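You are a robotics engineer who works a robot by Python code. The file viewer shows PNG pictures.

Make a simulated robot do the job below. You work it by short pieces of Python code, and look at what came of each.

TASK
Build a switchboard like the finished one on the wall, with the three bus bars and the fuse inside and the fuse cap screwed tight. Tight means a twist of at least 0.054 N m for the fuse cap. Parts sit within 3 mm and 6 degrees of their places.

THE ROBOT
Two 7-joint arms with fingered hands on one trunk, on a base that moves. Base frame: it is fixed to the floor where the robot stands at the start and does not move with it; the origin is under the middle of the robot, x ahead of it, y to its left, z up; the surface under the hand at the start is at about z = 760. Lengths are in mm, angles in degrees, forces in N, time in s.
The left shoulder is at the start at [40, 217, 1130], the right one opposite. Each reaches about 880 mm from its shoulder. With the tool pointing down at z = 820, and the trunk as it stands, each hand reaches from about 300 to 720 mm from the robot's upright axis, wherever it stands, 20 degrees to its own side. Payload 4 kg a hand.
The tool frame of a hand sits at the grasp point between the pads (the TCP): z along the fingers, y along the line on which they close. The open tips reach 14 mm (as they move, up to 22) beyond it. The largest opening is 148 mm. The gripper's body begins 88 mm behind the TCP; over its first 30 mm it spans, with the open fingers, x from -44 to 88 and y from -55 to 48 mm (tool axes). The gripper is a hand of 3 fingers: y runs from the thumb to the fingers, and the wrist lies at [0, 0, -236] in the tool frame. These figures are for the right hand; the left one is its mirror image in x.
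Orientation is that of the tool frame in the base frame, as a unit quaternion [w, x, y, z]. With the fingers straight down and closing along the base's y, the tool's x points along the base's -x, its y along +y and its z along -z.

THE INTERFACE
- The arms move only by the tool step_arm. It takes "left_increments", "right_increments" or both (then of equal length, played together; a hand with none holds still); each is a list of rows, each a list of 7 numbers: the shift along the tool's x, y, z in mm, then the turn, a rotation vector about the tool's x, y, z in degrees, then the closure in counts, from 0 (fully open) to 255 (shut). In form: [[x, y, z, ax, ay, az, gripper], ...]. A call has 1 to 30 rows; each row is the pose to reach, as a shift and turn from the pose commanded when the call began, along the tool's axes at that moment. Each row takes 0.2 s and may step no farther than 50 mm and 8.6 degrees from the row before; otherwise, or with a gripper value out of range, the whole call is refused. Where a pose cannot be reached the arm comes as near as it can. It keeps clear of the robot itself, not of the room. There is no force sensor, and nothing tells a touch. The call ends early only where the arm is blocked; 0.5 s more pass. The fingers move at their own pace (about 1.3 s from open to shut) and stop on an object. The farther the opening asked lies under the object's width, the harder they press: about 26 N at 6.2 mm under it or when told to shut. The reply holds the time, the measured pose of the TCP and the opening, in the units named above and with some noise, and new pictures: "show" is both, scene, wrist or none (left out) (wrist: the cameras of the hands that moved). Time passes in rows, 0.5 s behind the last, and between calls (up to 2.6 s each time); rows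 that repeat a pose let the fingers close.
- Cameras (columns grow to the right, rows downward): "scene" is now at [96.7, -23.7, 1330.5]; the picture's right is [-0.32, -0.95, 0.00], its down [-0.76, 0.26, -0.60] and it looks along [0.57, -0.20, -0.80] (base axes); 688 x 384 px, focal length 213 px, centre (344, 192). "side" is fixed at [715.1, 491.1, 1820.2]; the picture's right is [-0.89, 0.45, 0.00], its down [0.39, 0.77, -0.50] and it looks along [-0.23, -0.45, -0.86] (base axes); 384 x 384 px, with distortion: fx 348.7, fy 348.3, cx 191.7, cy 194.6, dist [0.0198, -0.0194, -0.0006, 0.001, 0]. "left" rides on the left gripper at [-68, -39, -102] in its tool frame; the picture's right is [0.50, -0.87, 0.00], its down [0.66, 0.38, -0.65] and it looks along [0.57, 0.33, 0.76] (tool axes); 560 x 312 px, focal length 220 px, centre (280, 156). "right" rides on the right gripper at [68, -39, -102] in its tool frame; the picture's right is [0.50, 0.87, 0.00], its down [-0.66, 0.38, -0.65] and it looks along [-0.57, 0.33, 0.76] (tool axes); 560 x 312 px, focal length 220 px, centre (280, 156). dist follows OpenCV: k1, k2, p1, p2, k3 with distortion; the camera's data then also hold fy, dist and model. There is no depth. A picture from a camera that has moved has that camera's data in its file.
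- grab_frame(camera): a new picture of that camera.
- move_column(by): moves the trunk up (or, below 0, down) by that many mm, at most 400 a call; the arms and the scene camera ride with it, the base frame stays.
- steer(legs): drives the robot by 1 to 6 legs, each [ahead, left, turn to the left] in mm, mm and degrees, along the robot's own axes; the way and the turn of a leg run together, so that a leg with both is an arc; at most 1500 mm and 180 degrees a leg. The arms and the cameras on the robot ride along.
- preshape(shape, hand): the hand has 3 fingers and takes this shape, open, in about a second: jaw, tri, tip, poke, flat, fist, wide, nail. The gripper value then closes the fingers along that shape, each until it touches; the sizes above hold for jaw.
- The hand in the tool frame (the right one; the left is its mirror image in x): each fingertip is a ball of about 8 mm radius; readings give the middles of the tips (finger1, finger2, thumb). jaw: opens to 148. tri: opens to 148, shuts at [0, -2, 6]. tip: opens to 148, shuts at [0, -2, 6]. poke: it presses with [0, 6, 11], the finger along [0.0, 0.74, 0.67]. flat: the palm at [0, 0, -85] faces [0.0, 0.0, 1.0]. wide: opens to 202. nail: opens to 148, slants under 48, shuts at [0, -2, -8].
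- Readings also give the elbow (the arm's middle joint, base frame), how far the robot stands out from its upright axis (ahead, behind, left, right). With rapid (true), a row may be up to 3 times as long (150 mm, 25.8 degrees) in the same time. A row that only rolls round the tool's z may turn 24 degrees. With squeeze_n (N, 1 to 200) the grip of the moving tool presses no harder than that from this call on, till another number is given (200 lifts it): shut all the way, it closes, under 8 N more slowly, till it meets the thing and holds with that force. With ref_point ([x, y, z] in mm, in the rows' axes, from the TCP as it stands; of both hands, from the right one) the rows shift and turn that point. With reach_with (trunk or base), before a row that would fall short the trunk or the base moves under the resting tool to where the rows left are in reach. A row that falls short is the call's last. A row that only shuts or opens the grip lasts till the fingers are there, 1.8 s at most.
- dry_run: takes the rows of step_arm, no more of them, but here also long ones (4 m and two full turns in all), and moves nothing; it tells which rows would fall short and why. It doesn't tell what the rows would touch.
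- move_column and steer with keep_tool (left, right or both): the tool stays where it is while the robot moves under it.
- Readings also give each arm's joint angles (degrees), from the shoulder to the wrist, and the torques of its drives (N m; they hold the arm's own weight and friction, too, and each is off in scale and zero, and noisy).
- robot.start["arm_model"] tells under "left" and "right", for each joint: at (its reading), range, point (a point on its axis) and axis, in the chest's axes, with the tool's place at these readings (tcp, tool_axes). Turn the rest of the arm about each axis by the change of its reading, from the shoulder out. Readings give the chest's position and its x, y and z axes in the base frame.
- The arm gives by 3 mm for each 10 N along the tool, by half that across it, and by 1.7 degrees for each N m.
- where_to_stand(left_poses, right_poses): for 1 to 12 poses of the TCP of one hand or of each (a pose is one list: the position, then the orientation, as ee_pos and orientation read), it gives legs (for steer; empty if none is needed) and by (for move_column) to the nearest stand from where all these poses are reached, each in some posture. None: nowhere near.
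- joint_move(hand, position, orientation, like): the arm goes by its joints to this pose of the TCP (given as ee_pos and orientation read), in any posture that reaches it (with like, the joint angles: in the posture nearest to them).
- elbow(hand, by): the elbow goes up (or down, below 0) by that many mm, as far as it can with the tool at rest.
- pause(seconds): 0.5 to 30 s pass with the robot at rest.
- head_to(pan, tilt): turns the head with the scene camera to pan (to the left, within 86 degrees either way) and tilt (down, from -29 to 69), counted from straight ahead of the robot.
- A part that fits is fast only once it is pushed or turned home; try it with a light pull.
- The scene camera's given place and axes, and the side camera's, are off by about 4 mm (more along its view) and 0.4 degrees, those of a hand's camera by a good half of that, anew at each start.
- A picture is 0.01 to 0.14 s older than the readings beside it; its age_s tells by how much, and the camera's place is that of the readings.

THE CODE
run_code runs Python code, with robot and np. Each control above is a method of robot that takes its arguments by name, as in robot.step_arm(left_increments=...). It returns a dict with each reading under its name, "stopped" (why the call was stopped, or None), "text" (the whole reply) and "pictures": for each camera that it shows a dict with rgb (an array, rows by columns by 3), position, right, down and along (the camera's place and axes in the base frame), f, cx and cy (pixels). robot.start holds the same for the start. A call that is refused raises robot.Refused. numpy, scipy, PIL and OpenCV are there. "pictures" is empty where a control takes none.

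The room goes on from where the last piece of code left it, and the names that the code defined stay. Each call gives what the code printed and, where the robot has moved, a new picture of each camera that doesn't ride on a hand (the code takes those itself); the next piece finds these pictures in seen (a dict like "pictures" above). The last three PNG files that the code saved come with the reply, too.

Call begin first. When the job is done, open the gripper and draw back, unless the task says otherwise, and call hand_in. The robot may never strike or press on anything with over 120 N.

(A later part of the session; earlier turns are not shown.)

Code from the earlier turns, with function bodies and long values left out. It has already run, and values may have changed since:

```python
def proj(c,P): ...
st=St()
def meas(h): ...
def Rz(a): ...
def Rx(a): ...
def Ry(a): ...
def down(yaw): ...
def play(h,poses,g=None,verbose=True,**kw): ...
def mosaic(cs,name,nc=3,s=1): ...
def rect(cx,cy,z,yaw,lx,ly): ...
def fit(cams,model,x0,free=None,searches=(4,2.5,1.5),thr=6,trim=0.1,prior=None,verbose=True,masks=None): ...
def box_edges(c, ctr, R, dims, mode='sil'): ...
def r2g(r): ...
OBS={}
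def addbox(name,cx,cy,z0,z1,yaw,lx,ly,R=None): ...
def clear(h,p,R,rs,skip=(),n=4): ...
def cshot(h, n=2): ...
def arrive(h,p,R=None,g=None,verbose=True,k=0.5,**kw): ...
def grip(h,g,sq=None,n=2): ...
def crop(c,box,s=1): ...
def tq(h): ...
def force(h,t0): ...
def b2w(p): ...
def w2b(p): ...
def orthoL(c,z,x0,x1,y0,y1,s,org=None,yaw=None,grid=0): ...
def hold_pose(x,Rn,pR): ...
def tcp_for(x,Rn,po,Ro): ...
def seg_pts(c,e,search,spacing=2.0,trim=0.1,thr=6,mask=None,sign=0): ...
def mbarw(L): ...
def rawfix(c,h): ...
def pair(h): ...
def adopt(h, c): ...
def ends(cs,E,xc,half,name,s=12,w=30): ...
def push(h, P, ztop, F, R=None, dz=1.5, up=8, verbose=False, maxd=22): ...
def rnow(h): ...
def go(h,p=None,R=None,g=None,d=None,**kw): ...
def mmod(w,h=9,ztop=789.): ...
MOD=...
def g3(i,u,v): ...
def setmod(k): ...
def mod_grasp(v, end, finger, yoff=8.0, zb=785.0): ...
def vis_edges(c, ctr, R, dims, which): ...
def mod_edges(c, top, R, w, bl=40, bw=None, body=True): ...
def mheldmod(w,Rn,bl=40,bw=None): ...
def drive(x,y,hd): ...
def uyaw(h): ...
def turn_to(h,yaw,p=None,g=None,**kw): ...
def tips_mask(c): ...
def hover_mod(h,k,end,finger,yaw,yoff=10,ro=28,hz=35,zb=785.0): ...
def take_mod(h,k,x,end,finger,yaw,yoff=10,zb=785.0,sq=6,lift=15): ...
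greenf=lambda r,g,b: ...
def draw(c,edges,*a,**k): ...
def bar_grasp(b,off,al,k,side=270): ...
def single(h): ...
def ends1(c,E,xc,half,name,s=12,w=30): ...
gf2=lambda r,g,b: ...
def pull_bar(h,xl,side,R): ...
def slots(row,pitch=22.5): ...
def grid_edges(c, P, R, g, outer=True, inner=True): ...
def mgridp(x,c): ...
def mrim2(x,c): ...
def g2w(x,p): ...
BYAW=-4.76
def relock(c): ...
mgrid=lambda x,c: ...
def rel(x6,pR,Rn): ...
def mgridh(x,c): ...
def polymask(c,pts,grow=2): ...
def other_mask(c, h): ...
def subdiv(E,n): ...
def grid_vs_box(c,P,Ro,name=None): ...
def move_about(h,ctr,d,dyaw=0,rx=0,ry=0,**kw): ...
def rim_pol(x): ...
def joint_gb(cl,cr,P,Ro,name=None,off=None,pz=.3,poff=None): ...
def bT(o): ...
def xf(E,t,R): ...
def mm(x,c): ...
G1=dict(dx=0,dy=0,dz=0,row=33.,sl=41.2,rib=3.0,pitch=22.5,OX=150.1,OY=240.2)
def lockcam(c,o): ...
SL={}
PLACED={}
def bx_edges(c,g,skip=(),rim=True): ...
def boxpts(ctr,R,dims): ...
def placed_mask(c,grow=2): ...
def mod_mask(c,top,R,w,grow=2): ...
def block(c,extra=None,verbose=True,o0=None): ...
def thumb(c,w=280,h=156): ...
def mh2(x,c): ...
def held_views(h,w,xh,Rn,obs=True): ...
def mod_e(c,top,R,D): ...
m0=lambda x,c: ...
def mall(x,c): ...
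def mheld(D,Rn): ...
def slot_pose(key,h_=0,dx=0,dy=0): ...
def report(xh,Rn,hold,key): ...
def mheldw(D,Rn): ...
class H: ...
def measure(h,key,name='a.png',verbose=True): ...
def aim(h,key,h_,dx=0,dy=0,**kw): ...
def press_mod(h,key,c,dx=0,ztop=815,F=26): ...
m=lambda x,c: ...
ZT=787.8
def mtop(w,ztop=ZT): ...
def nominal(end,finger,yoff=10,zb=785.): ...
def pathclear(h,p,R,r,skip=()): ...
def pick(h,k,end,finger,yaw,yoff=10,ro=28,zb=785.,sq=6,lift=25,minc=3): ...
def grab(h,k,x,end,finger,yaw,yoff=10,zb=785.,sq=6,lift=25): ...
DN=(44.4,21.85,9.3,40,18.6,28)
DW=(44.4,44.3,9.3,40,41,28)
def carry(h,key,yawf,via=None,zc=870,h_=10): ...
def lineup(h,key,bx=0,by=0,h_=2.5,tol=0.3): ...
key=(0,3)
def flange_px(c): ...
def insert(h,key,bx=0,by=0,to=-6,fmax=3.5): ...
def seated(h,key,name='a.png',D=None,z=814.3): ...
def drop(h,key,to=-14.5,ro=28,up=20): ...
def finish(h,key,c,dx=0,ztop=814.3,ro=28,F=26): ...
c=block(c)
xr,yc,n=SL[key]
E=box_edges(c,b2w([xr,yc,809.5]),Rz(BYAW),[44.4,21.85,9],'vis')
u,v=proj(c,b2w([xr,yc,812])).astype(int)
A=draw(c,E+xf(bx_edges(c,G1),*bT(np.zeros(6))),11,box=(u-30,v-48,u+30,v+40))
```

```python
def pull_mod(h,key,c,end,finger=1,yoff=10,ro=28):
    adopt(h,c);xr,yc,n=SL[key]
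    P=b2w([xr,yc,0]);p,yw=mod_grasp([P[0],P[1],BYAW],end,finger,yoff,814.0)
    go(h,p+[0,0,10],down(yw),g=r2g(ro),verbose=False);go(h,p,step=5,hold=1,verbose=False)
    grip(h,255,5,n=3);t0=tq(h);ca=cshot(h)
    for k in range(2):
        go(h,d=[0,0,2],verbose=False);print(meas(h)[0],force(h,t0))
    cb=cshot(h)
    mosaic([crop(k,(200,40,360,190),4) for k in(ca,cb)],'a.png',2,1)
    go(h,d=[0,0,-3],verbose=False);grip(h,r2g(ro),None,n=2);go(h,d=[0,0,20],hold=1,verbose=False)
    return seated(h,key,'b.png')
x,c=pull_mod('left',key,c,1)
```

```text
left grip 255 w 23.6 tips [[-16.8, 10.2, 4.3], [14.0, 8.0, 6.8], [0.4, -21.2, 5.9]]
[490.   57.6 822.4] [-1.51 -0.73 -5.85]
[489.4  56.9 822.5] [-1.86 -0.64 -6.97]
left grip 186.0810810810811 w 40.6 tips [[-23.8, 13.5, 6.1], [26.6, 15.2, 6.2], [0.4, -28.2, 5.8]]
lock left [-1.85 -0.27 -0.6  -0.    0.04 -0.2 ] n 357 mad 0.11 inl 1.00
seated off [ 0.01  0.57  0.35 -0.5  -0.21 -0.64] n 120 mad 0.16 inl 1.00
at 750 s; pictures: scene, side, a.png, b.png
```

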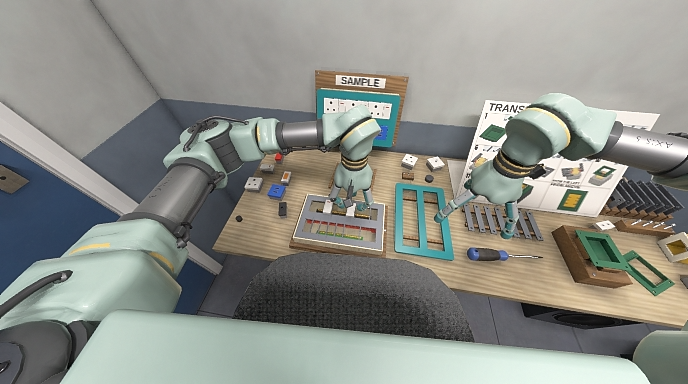

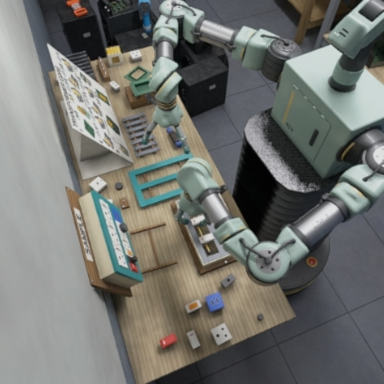

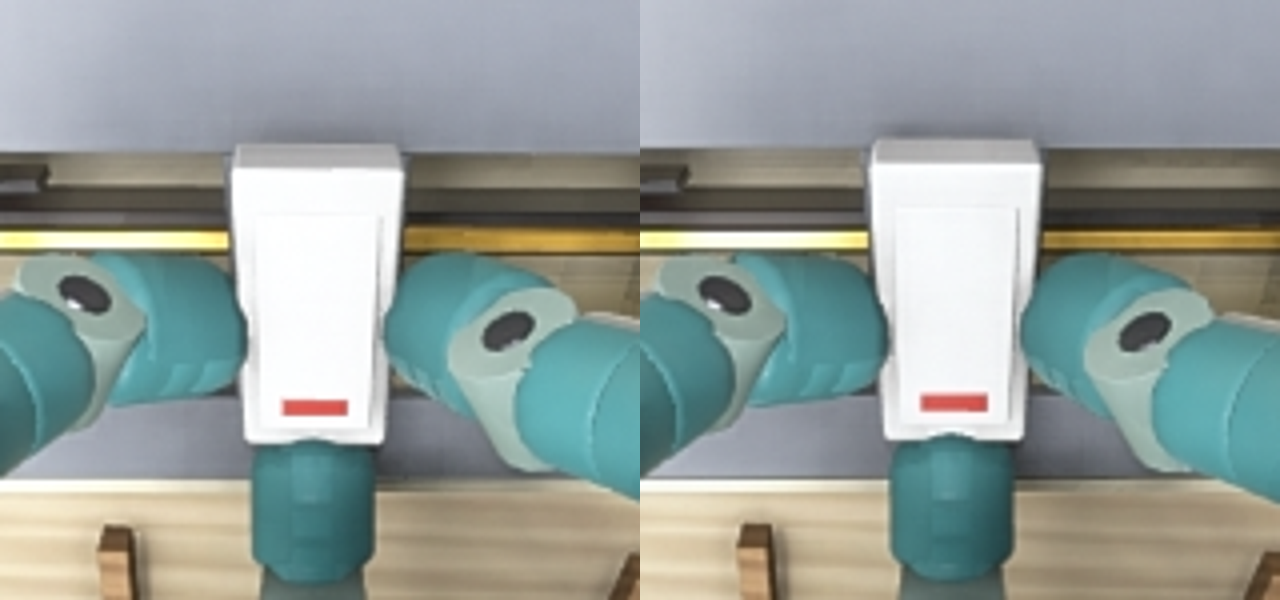

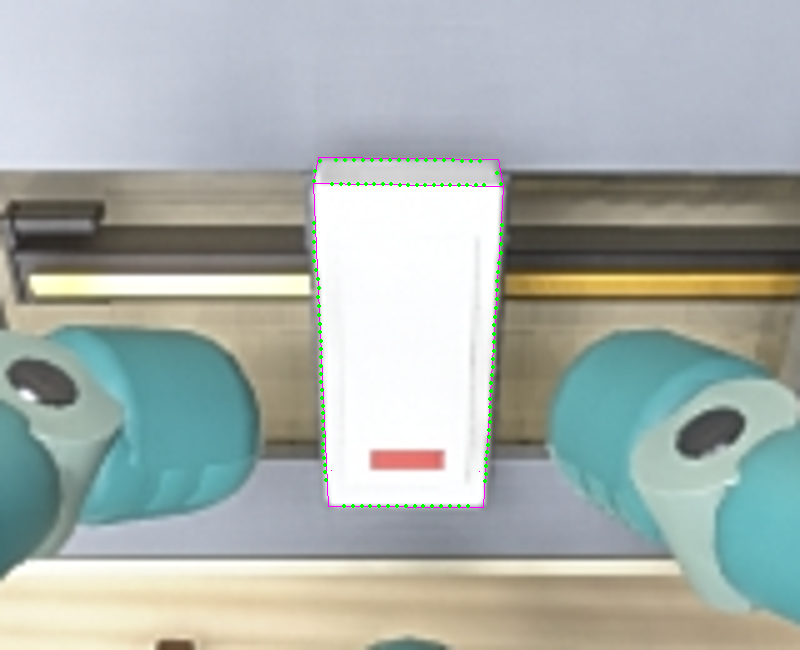

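```python
OFF={(0,1):0.0,(0,3):0.55}
go('left',d=[0,0,25],verbose=False)
turn_to('left',117.5,[640,350,870],verbose=False)
pick('left','swA',1,1,117.5)
```

```text
clearance (14.5, 'red')
clear [(14.5, 'red'), (15.5, 'sockL'), (20.5, 'ind'), (62.3, 'usb')]
left t755 p [650.9 357.8 827.1] err [0.78 0.59 1.1 ] aerr [0.34 0.33 0.02] yaw 117.5 w 39.7 q [88, 38, -99, 68, -117, 96, 28]
fit [649.67 366.68 -93.1 ] n 91 mad 0.23 inl 0.89
left grip 255 w 21.8 tips [[-17.0, 11.1, 6.4], [14.8, 9.3, 4.6], [-0.2, -18.2, 5.5]]
[[-17.1, 9.7, 5.4], [13.7, 9.1, 5.1], [-0.2, -18.2, 5.5]]
fit [-9.39 -4.3   2.83  0.28 -0.49  0.5  -0.12  0.12] n 149 mad 0.12 inl 0.97
fit [-10.02  -4.52   2.7   -0.34  -3.05   0.28  -0.47   0.15] n 154 mad 0.16 inl 0.97
at 760 s; pictures: scene, side, b.png, a.png
```

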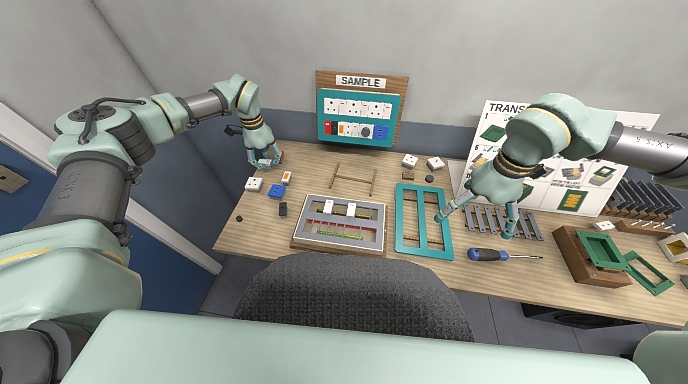

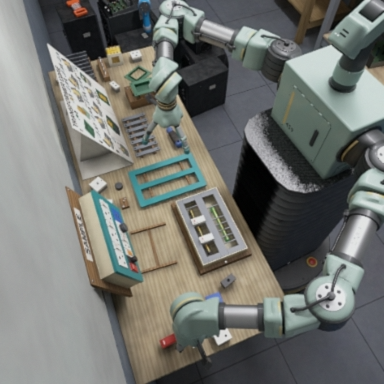

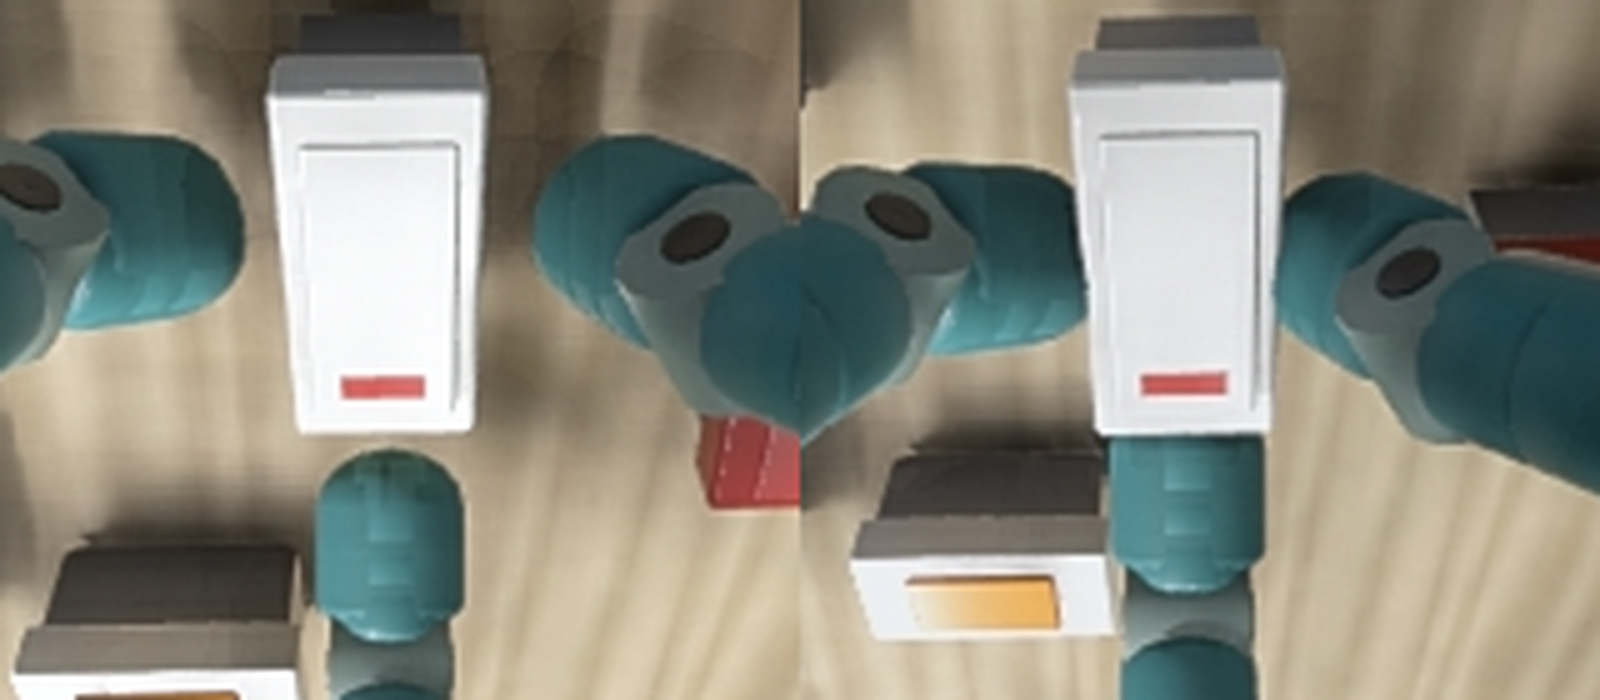

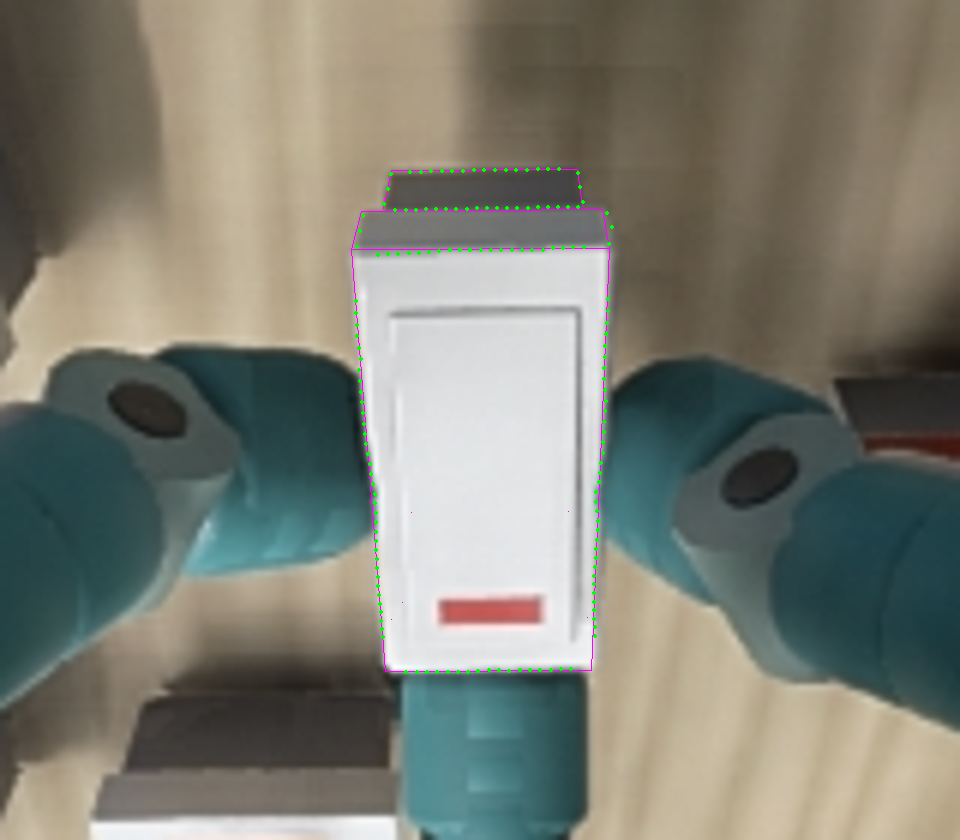

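```python
def addplaced(key,h=817.5):
    xr,yc,n=SL[key];P=b2w([xr,yc,0]);addbox('p%d%d'%key,P[0],P[1],805,814.3,BYAW,44.4,n*22.5-0.6)
    if h>815: addbox('r%d%d'%key,P[0],P[1],805,h,BYAW,34,16)
for k in PLACED: addplaced(k)
for k in('wallF','wallB','wallL','wallR'): OBS.pop(k,None)
def safe_depth(h,key,ro=28,margin=0.8,lim=-14.5):
    p,R=st.cmd[h];z=H.h;rr=rnow(h)
    while z>lim:
        z2=max(lim,z-0.5);q=p+[0,0,z2-H.h]
        cmin=min(clear(h,q,R,rr,n=1)[0],clear(h,q,R,ro,n=1)[0])
        if cmin[0]<margin: print('limited by',cmin);break
        z=z2
    return z
key=(1,4)
carry('left',key,205)
d,e=lineup('left',key,bx=0.2)
ok=insert('left',key,0.2,0);print(ok,safe_depth('left',key))
```

```text
left t766 p [425.8  85.7 844.3] err [ 0.37 -1.49 -0.83] aerr [-0.01  0.18  0.  ] yaw -155.1 w 21.6 q [77, 20, -82, 117, -139, 122, 169]
lock left [-1.64  0.3   0.64  0.01  0.16  0.11] n 605 mad 0.11 inl 0.98
fit [-10.13  -4.37   3.02   0.24  -2.93   0.58   0.02   0.51] n 149 mad 0.12 inl 0.95
foot off [ 1.52 -0.14  8.95] rot [ 0.57 -0.05  0.17]
lock left [ 1.11 -0.15 -0.21 -0.22 -0.01 -0.19] n 588 mad 0.09 inl 0.99
fit [-10.73  -4.75   1.73   1.4   -1.58   0.66  -0.28  -0.71] n 151 mad 0.15 inl 0.97
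foot off [-2.21  0.64  4.06] rot [1.39 1.35 0.23]
lock left [-0.4  -0.63 -0.03 -0.06 -0.15 -0.24] n 609 mad 0.06 inl 0.99
fit [-10.09  -4.36   2.99   0.15  -2.69   0.63  -0.04   0.26] n 142 mad 0.13 inl 0.93
foot off [ 1.85 -0.17  1.34] rot [-1.19 -0.94  0.25]
lock left [-0.24  1.3  -0.31  0.12  0.21  0.29] n 594 mad 0.08 inl 0.99
fit [-10.12  -4.38   2.98   0.33  -2.74   0.55   0.     0.77] n 148 mad 0.11 inl 0.97
foot off [ 0.42 -1.04  2.71] rot [ 0.06 -0.27 -0.38]
h -1.2 F [-0.3  0.1  1.4] px [-0.   0.2  0.   0.2]
h -3.6 F [0.2 0.1 1.3] px [0.4 0.2 0.2 0.2]
h -6.0 F [ 0.2 -0.1  1.7] px [0.5 0.2 0.  0.3]
limited by (0.3, 'boxtop')
True -14.0
at 770 s; pictures: scene, side, a.png
```

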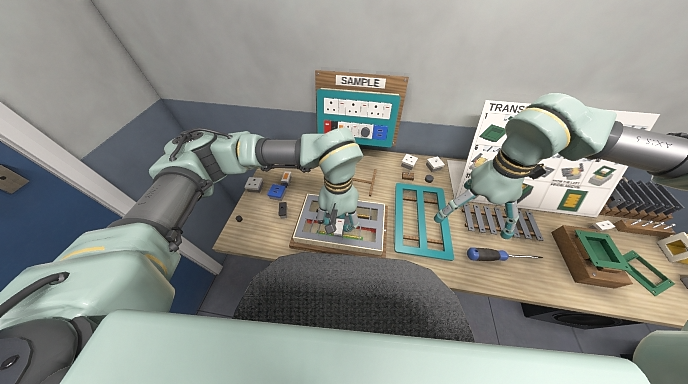

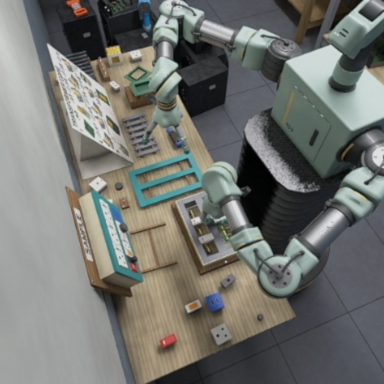

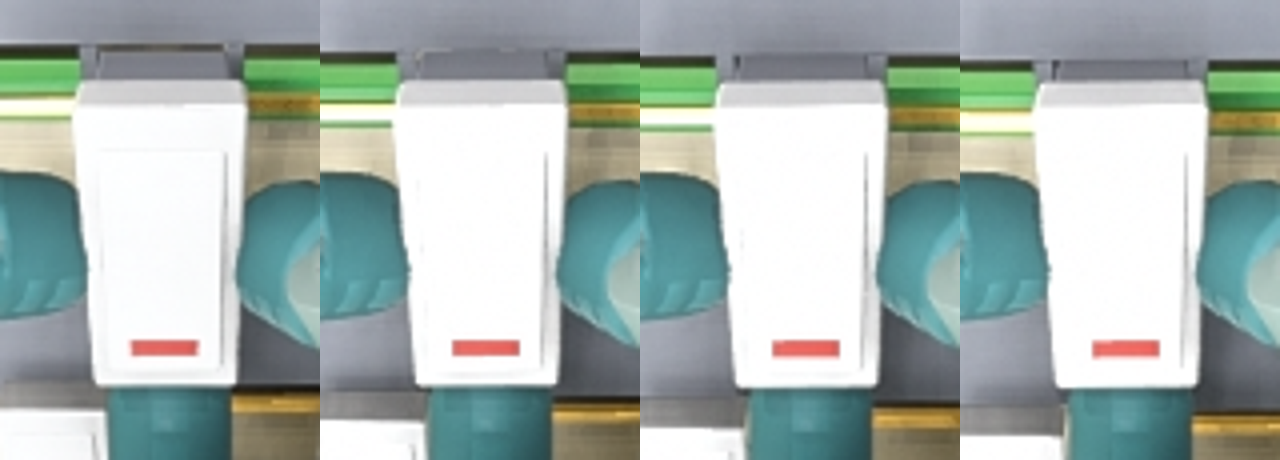

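```python
x,c=drop('left',key,to=-14)
```

```text
F [ 0.31 -0.93  1.9 ]
left grip 186.0810810810811 w 39.2 tips [[-23.9, 13.7, 5.7], [23.1, 13.6, 6.2], [0.4, -28.1, 5.9]]
lock left [ 0.09 -0.66 -0.02 -0.09  0.15 -0.12] n 602 mad 0.08 inl 1.00
seated off [ 0.46  0.21 -0.71  0.33 -0.14 -1.28] n 119 mad 0.11 inl 0.98
at 773 s; pictures: scene, side, a.png
```

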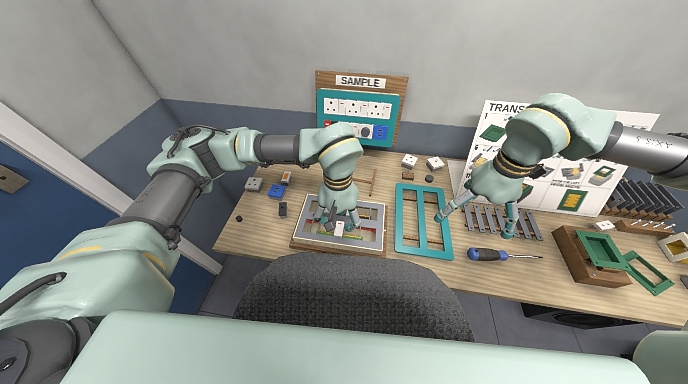

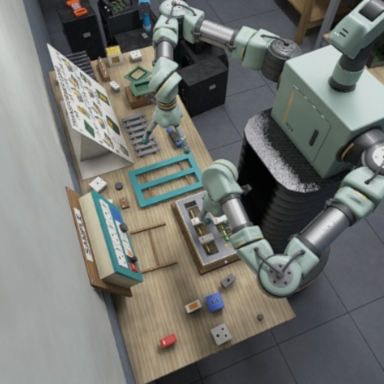

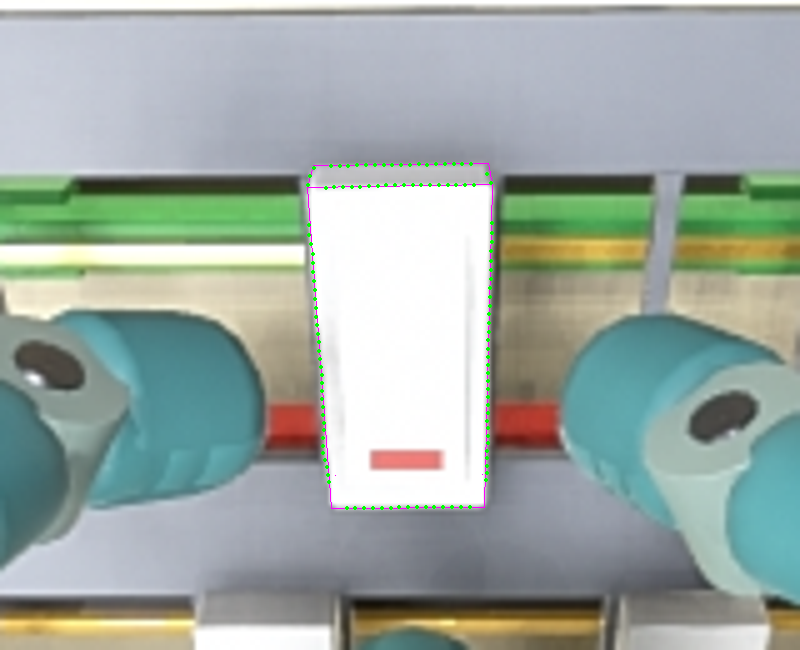

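```python
x=finish('left',key,c,-5.5,815.8);addplaced(key);OFF[key]=x[1]
go('left',d=[0,0,25],verbose=False)
turn_to('left',208,[615,285,870],verbose=False)
pick('left','ind',1,1,208)
```

```text
push [-38.   0.] read z [832.7, 832.5, 833.2, 832.9, 832.7, 832.4, 832.3] F [2.0, 7.0, 11.0, 13.0, 18.0, 23.0, 28.0]
lock left [ 0.85 -0.33 -0.09 -0.17 -0.36 -0.09] n 594 mad 0.06 inl 0.99
seated off [ 0.38  0.04 -0.64  0.29 -0.65 -1.13] n 118 mad 0.16 inl 0.99
clearance (22.2, 'usb')
clear [(22.2, 'usb'), (36.6, 'sockL'), (43.1, 'red'), (62.4, 'boxframe')]
left t789 p [619.3 287.1 825.1] err [-0.83  0.42 -0.9 ] aerr [-0.17  0.19 -0.14] yaw -152.0 w 39.1 q [79, 37, -83, 81, -133, 109, 127]
fit [608.52 287.72  -1.6 ] n 77 mad 0.22 inl 1.00
left grip 255 w 23.8 tips [[-17.9, 10.1, 5.0], [16.3, 10.1, 5.1], [0.4, -17.8, 6.6]]
[[-17.9, 10.1, 5.0], [16.3, 10.1, 5.1], [0.4, -17.8, 6.6]]
fit [-9.21 -5.6   3.72  0.13  5.06 -0.12  0.51  0.  ] n 125 mad 0.07 inl 0.98
fit [-11.02  -5.03   2.63  -0.69   1.02   1.01   0.26  -0.  ] n 119 mad 0.12 inl 0.98
at 794 s; pictures: scene, side, b.png, a.png
```

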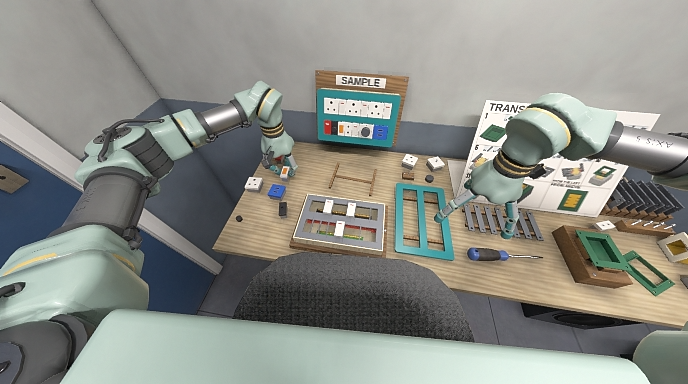

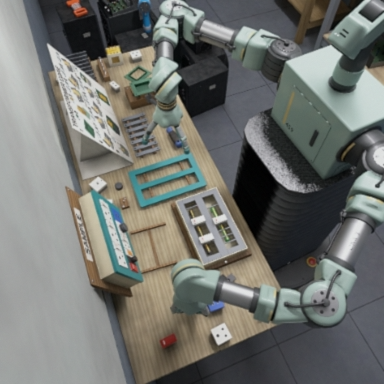

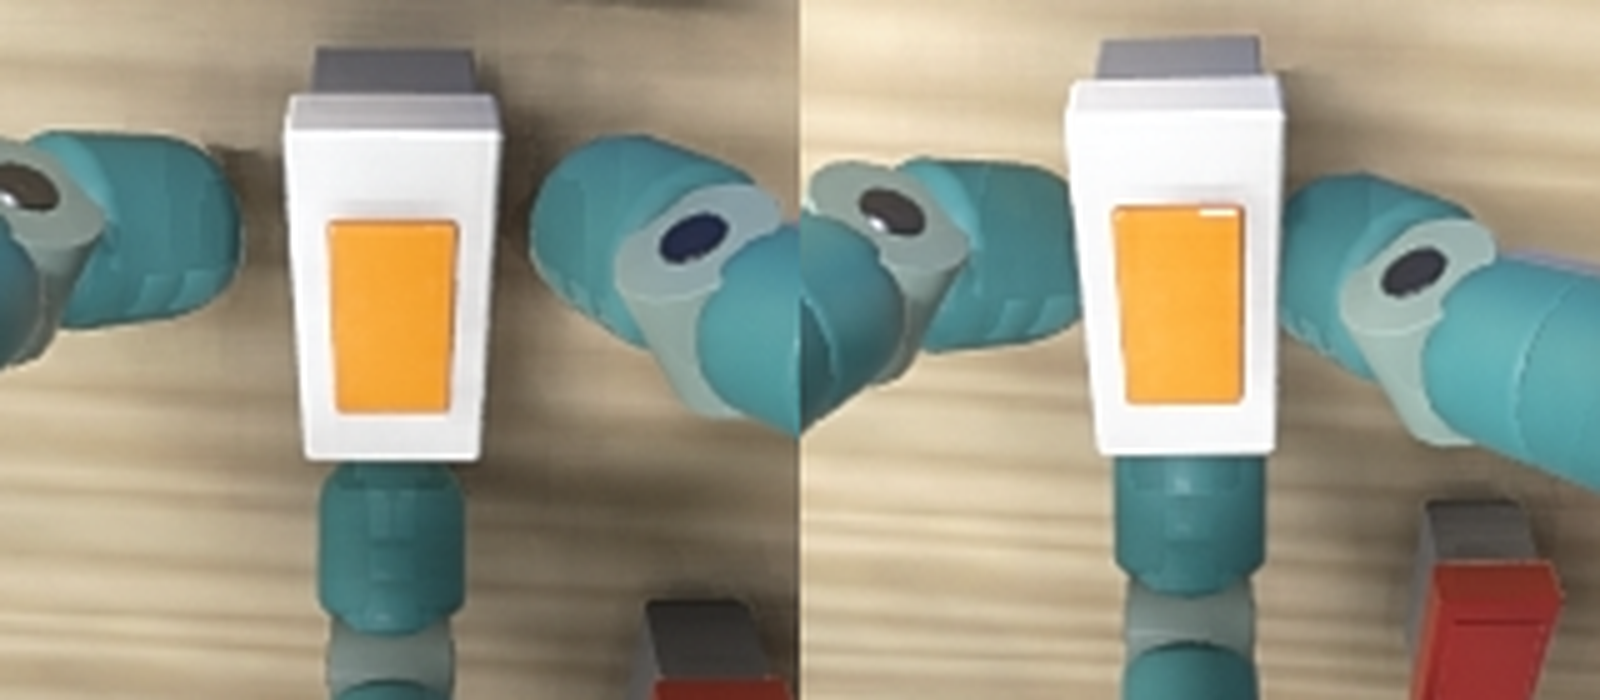

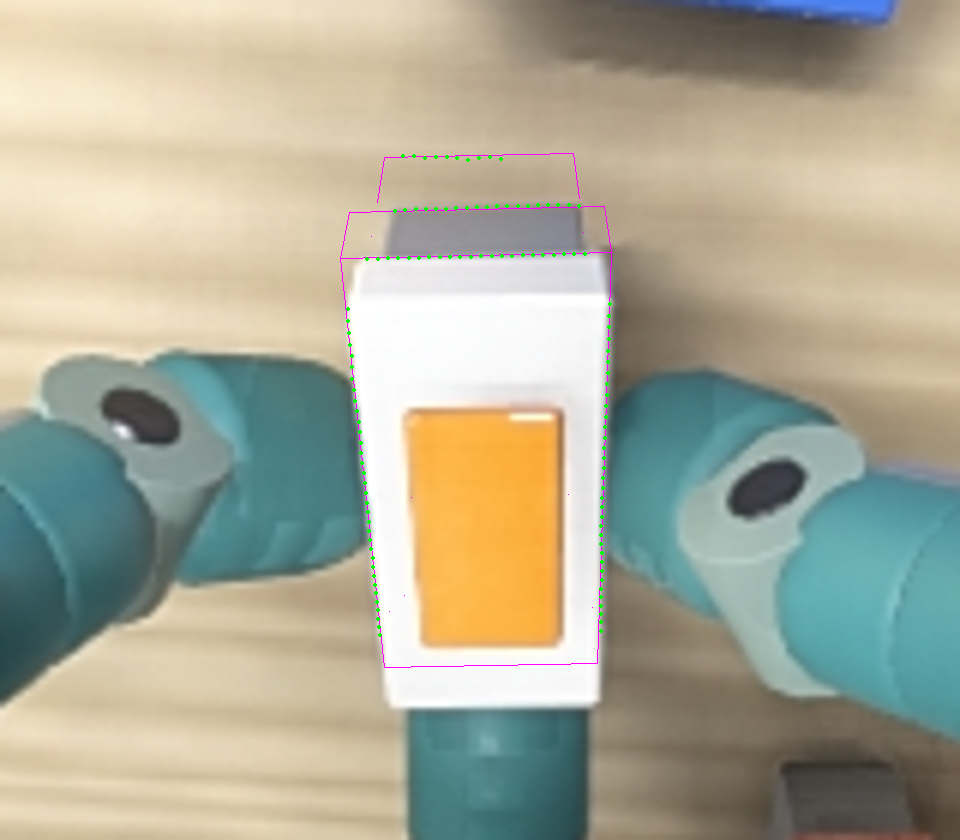

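```python
def mfit(c,model,x0,starts,**kw):
    best=None
    for s in starts:
        x=fit([c],model,np.array(x0)+s,verbose=False,**kw);sc=fit.n*fit.inl
        if best is None or sc>best[0]: best=(sc,x,fit.pts,fit.n,fit.mad,fit.inl)
    _,x,fit.pts,fit.n,fit.mad,fit.inl=best;print('mfit',x,'n',fit.n,'mad %.2f inl %.2f'%(fit.mad,fit.inl));return x
def inhand(c,xn):
    c['hold']=c['tcp'];ax=np.r_[H.Rn[:,0],np.zeros(5)];ay=np.r_[H.Rn[:,1],np.zeros(5)]
    return mfit(c,mheldw(H.D,H.Rn),np.r_[xn[:6],0,0],[a*ax for a in(-4,-2,0,2,4)],searches=(3,2,1.5,1.2),thr=4,prior=[.1,.1,.5,.3,.05,.1,.3,.3],masks=[None])
def show_held(c,name='a.png'):
    u,v=proj(c,hold_pose(H.x,H.Rn,c['hold'])[0]).astype(int)
    draw(c,mheldw(H.D,H.Rn)(H.x,c),5,box=(u-80,v-80,u+80,v+60),pts=fit.pts[0]).save(name)
def grab(h,k,x,end,finger,yaw,yoff=10,zb=785.,sq=6,lift=25):
    c0,c1=take_mod(h,k,x,end,finger,yaw,yoff,zb,sq,lift);H.c0,H.c1=c0,c1
    xn,H.Rn=nominal(end,finger,yoff,zb);H.D=DN if MOD[k][3]<30 else DW;H.z0=xn[2];H.k=k;H.end=end
    H.x=inhand(c1,xn);show_held(c1);OBS.pop(k,None);return True
def hover_mod(h,k,end,finger,yaw,yoff=10,ro=28,hz=35,zb=785.0):
    v=MOD[k];p,yw=mod_grasp(v,end,finger,yoff,zb);yw+=360*round((yaw-yw)/360)
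    arrive(h,p+[0,0,hz],down(yw),g=r2g(ro))
    c=cshot(h);D=DN if v[3]<30 else DW;m=lambda x,c:mod_e(c,np.array([x[0],x[1],ZT]),Rz(x[2]),D);a=np.r_[Rz(v[2])[:2,0],0]
    x=mfit(c,m,v[:3],[a*s for s in(-3,0,3)],searches=(3.5,2,1.5),thr=4)
    draw(c,m(x,c),4,box=(160,0,400,200),pts=fit.pts[0]).save('c.png')
    ok=np.abs(x-v[:3]).max()<4 and fit.inl>0.7 and fit.n>50
    return x,ok,yw
xn,_=nominal(1,1);inhand(H.c0,xn);H.x=inhand(H.c1,xn);show_held(H.c1)
top,R=hold_pose(H.x,H.Rn,H.c1['hold'])
orthoL(H.c1,top[2]+1.5,-30,30,-20,20,10,org=top,yaw=np.degrees(np.arctan2(R[1,0],R[0,0])),grid=5).save('b.png')
```

```text
mfit [-5.58 -3.51  1.83  0.59 -1.01 -0.19  0.15  0.27] n 151 mad 0.04 inl 0.99
mfit [-8.01 -3.41  1.26  0.92 -2.54  1.3   0.04  0.33] n 153 mad 0.10 inl 1.00
at 794 s; pictures: a.png, b.png
```

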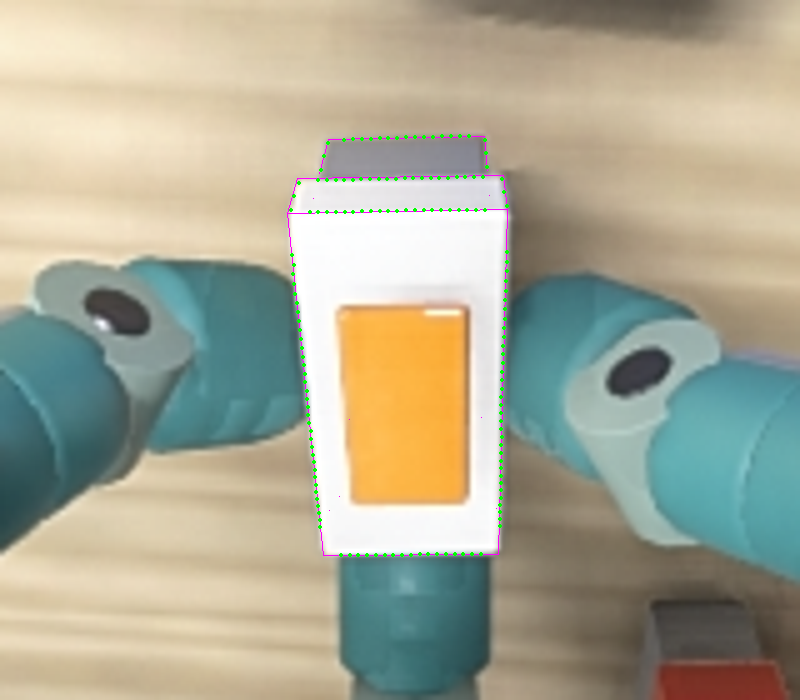

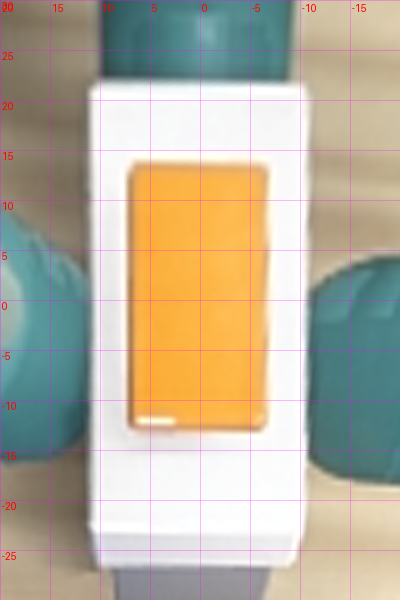

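```python
def measure(h,key,name='a.png',verbose=True,first=False):
    V=held_views(h,H.D[1],H.x[:6],H.Rn,obs=False);c=V[0]
    if first: y=fit(V,mheldw(H.D,H.Rn),H.x,searches=(2.5,1.5,1.2),thr=4,prior=[.1,.1,1,1,.2,.1,.5,1],masks=[None],verbose=verbose)
    else: y=fit(V,mheldw(H.D,H.Rn),H.x,searches=(1.5,1.2),thr=4,prior=[.5,.5,4,3,2,.3,2,4],masks=[None],verbose=verbose)
    H.x=y;H.inl=fit.inl
    d,e=report(y,H.Rn,c['hold'],key);H.c=c
    if name:
        u,v=proj(c,hold_pose(y,H.Rn,c['hold'])[0]).astype(int)
        draw(c,mheldw(H.D,H.Rn)(y,c)+xf(bx_edges(c,G1,PLACED),*bT(np.zeros(6))),5,box=(u-80,v-90,u+80,v+60),pts=fit.pts[0]).save(name)
    return d,e
def lineup(h,key,bx=0,by=0,h_=2.5,tol=0.6):
    d,e=measure(h,key,None,first=True);assert H.inl>0.7 and abs(d[:2]).max()<5 and abs(e).max()<6
    aim(h,key,h_,bx,by);d,e=measure(h,key,'b.png')
    for k in range(2):
        if abs(d[:2]-[bx,by]).max()<tol and abs(e[2])<0.6: break
        aim(h,key,h_,bx+0.3*(d[0]-bx),by+0.3*(d[1]-by));d,e=measure(h,key,'b.png')
    return d,e
key=(1,2)
carry('left',key,205)
d,e=lineup('left',key,bx=0.2)
ok=insert('left',key,0.2,0);zs=safe_depth('left',key);print(ok,zs)
```

```text
left t798 p [427.5 130.8 843.7] err [ 0.7  -1.28 -0.16] aerr [-0.01  0.05 -0.15] yaw -156.2 w 24.0 q [75, 28, -80, 122, -139, 122, 164]
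lock left [-0.91  1.   -0.01 -0.05  0.08  0.23] n 585 mad 0.08 inl 0.99
fit [-7.92 -3.61  0.89 -0.95 -1.93  1.71  0.02  0.29] n 154 mad 0.13 inl 0.99
foot off [ 0.75 -1.57 10.4 ] rot [-1.81  0.56  0.22]
lock left [ 0.07 -0.21 -0.4   0.22  0.07 -0.17] n 562 mad 0.06 inl 1.00
fit [-7.54 -3.26  0.94 -0.88  0.07  1.63  0.01  0.31] n 150 mad 0.10 inl 0.99
foot off [-0.48  0.05  2.62] rot [-0.12  1.92  0.1 ]
lock left [-0.    1.01 -0.41 -0.25 -0.17 -0.13] n 583 mad 0.08 inl 0.99
fit [-7.46 -3.02  1.54 -0.83 -0.43  1.52  0.12  0.29] n 141 mad 0.09 inl 1.00
foot off [ 0.33 -1.23  2.61] rot [ 0.29 -0.32  0.01]
lock left [-0.94 -0.57  1.25 -0.23  0.26 -0.01] n 597 mad 0.09 inl 0.99
fit [-7.51 -3.04  1.51 -0.79 -0.38  1.56  0.17  0.31] n 149 mad 0.12 inl 0.98
foot off [1.08 0.2  1.31] rot [ 0.27 -0.21  0.05]
h -1.2 F [-0.6 -0.4  1.8] px [ 0.1  0.1  0.1 -0. ]
h -3.6 F [ 0.6 -0.5  2.7] px [ 0.7 -0.3  1.3 -0.4]
h -6.0 F [3.3 0.4 3. ] px [1.5 0.1 nan 0.4]
limited by (0.5, 'p01')
True -9.0
at 803 s; pictures: scene, side, b.png, a.png
```

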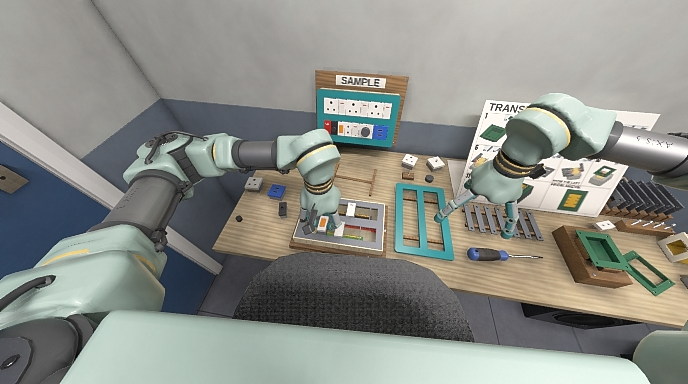

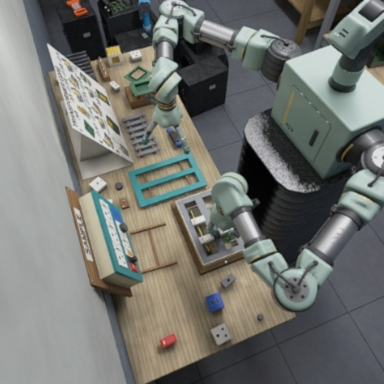

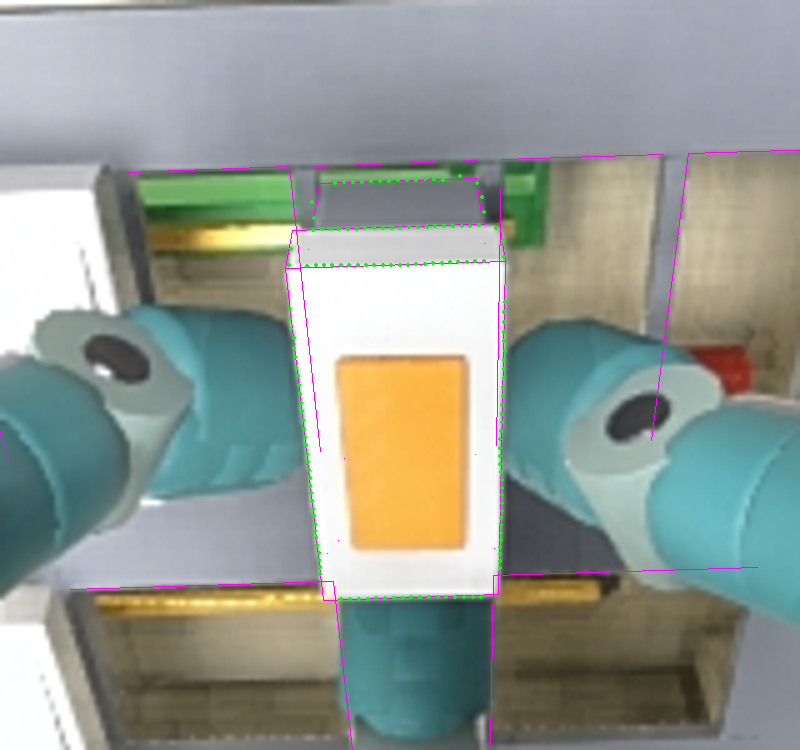

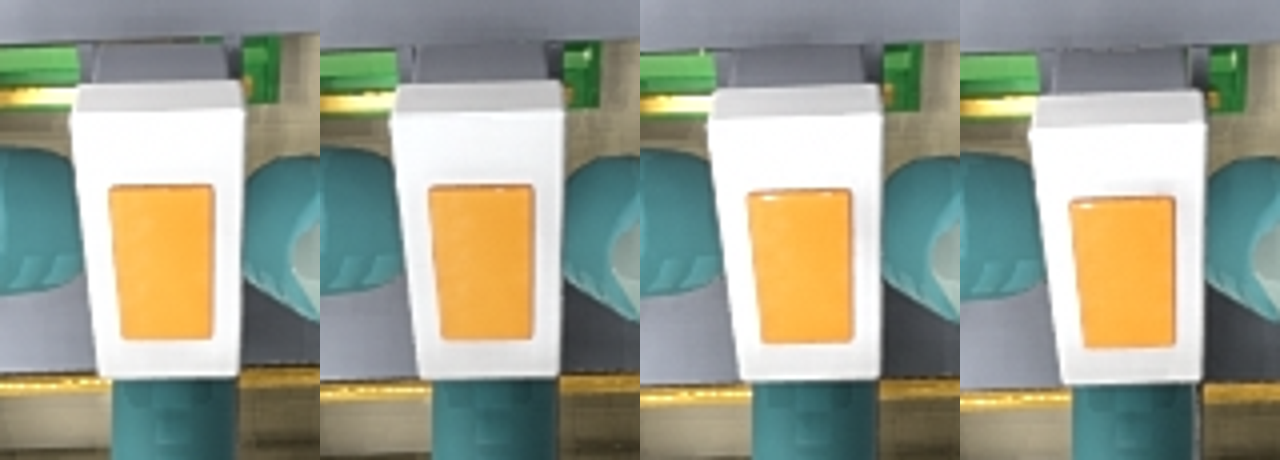

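```python
cc=block(cshot('left'),mod_mask(H.c,*hold_pose(H.x,H.Rn,H.c['hold']),22,6))
go('left',d=[0,0,9],step=4,hold=2,verbose=False)
c=cshot('left');H.x=inhand(c,H.x)
d,e=measure('left',key,'b.png',first=True)
```

```text
lock left [-0.18  0.95 -1.55  0.16 -0.18  0.35] n 573 mad 0.08 inl 0.97
mfit [-8.97 -4.29 -0.58 -0.71 -0.43  0.42 -0.29 -0.28] n 152 mad 0.12 inl 0.87
lock left [ 1.55  0.66 -0.59  0.21 -0.26  0.45] n 556 mad 0.08 inl 0.99
fit [-8.95 -4.28 -0.59 -0.65 -0.4   0.42 -0.31 -0.35] n 151 mad 0.11 inl 0.87
foot off [-2.81  0.09  5.71] rot [-0.07  0.24 -1.59]
at 804 s; pictures: scene, side, b.png
```

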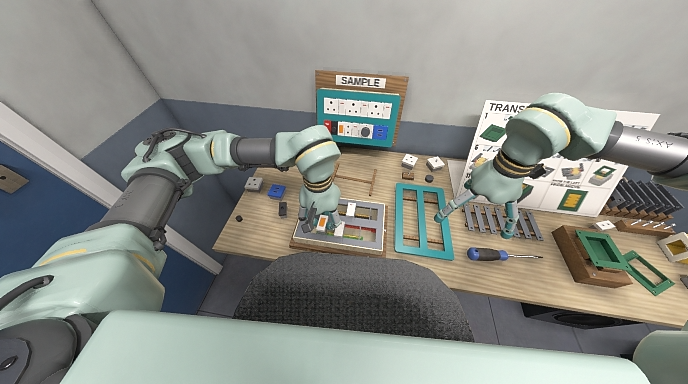

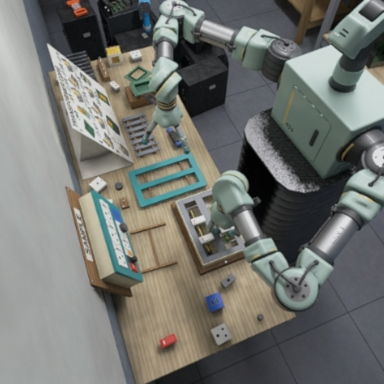

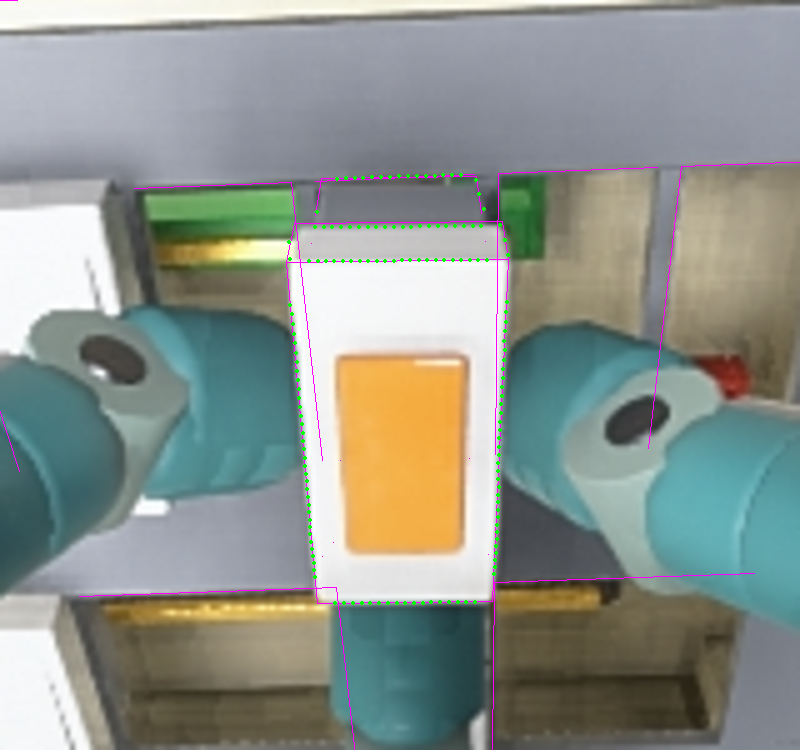

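```python
def aim(h,key,h_,dx=0,dy=0,up=8,**kw):
    adopt(h,H.c);p,R=tcp_for(H.x,H.Rn,slot_pose(key,h_,dx,dy),Rz(BYAW));p0,Ra=st.cmd[h]
    top=p+[0,0,up];poses=[]
    if p0[2]<top[2]-3: poses.append((np.array([p0[0],p0[1],top[2]]),Ra))
    poses+=[(top,R),(top,R),(p+[0,0,up*0.6],R),(p+[0,0,up*0.25],R),(p,R),(p,R)]
    play(h,poses,verbose=False)
def lineup(h,key,bx=0,by=0,h_=2.0,tol=0.35,n=4):
    d,e=measure(h,key,None,first=True);assert H.inl>0.7 and abs(d[:2]).max()<5 and abs(e).max()<6
    for k in range(n):
        aim(h,key,h_,bx,by);d,e=measure(h,key,'b.png')
        if abs(d[:2]-[bx,by]).max()<tol and abs(e[2])<0.5: break
    H.h=d[2];return d,e
def insert(h,key,to=-6,fmax=3.0):
    t0=tq(h);z=H.h;ims=[H.c];f0=flange_px(cshot(h));ok=True
    while z>to+0.01:
        dz=min(2.0,z-to);z-=dz;go(h,d=[0,0,-dz],verbose=False);F=force(h,t0);c=cshot(h,1);ims.append(c);f=flange_px(c)-f0
        print('h %.1f'%z,'F',F.round(1),'px',f.round(1))
        if F[2]>fmax or np.nanmax(abs(f))>1.2 or np.isnan(f).any(): ok=False;break
    u,v=proj(c,hold_pose(H.x,H.Rn,c['tcp'])[0]).astype(int);wd=40 if H.D[1]<30 else 60
    mosaic([crop(k,(u-wd,v-65,u+wd,v+50),3.5 if wd==40 else 2.5) for k in ims],'a.png',len(ims),1)
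    H.h=z;H.t0=t0;return ok
aim('left',key,12)
c=cshot('left');H.x=inhand(c,H.x);show_held(c)
d,e=lineup('left',key,bx=0.2)
```

```text
mfit [-8.21 -3.8   0.72 -1.53 -1.1   0.4   0.03  1.74] n 155 mad 0.12 inl 0.99
lock left [-1.33 -0.42  0.45 -0.11  0.15 -0.36] n 568 mad 0.07 inl 0.99
fit [-8.17 -3.78  0.75 -1.56 -1.02  0.39  0.01  1.76] n 154 mad 0.11 inl 1.00
foot off [ 2.24 -0.28 10.22] rot [-0.8  -0.77  0.33]
lock left [ 0.73  0.46 -0.3   0.42  0.08  0.2 ] n 586 mad 0.08 inl 0.99
fit [-7.82 -3.87  0.74 -1.53 -1.68  1.89  0.03  1.75] n 148 mad 0.12 inl 0.96
foot off [ 0.21 -0.05  1.94] rot [-0.38 -0.75  1.29]
lock left [-0.42 -0.67 -0.31 -0.28  0.11 -0.34] n 582 mad 0.07 inl 0.99
fit [-7.85 -3.89  0.72 -1.5  -1.66  1.9   0.03  1.71] n 152 mad 0.14 inl 0.97
foot off [0.3  0.48 2.49] rot [ 0.31 -0.1   0.36]
lock left [ 0.7   0.42  0.49  0.24 -0.45  0.31] n 561 mad 0.08 inl 0.99
fit [-7.92 -3.8   1.07 -1.41 -2.34  0.71  0.1   1.68] n 152 mad 0.12 inl 0.99
foot off [ 0.05 -0.32  1.24] rot [-0.18 -0.22 -1.51]
lock left [-0.99 -0.63  0.16 -0.46  0.12 -0.06] n 575 mad 0.07 inl 0.99
fit [-7.91 -3.79  1.03 -1.39 -1.75  0.84  0.05  1.69] n 151 mad 0.14 inl 1.00
foot off [0.87 0.59 2.18] rot [0.49 0.47 0.2 ]
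at 811 s; pictures: scene, side, a.png, b.png
```

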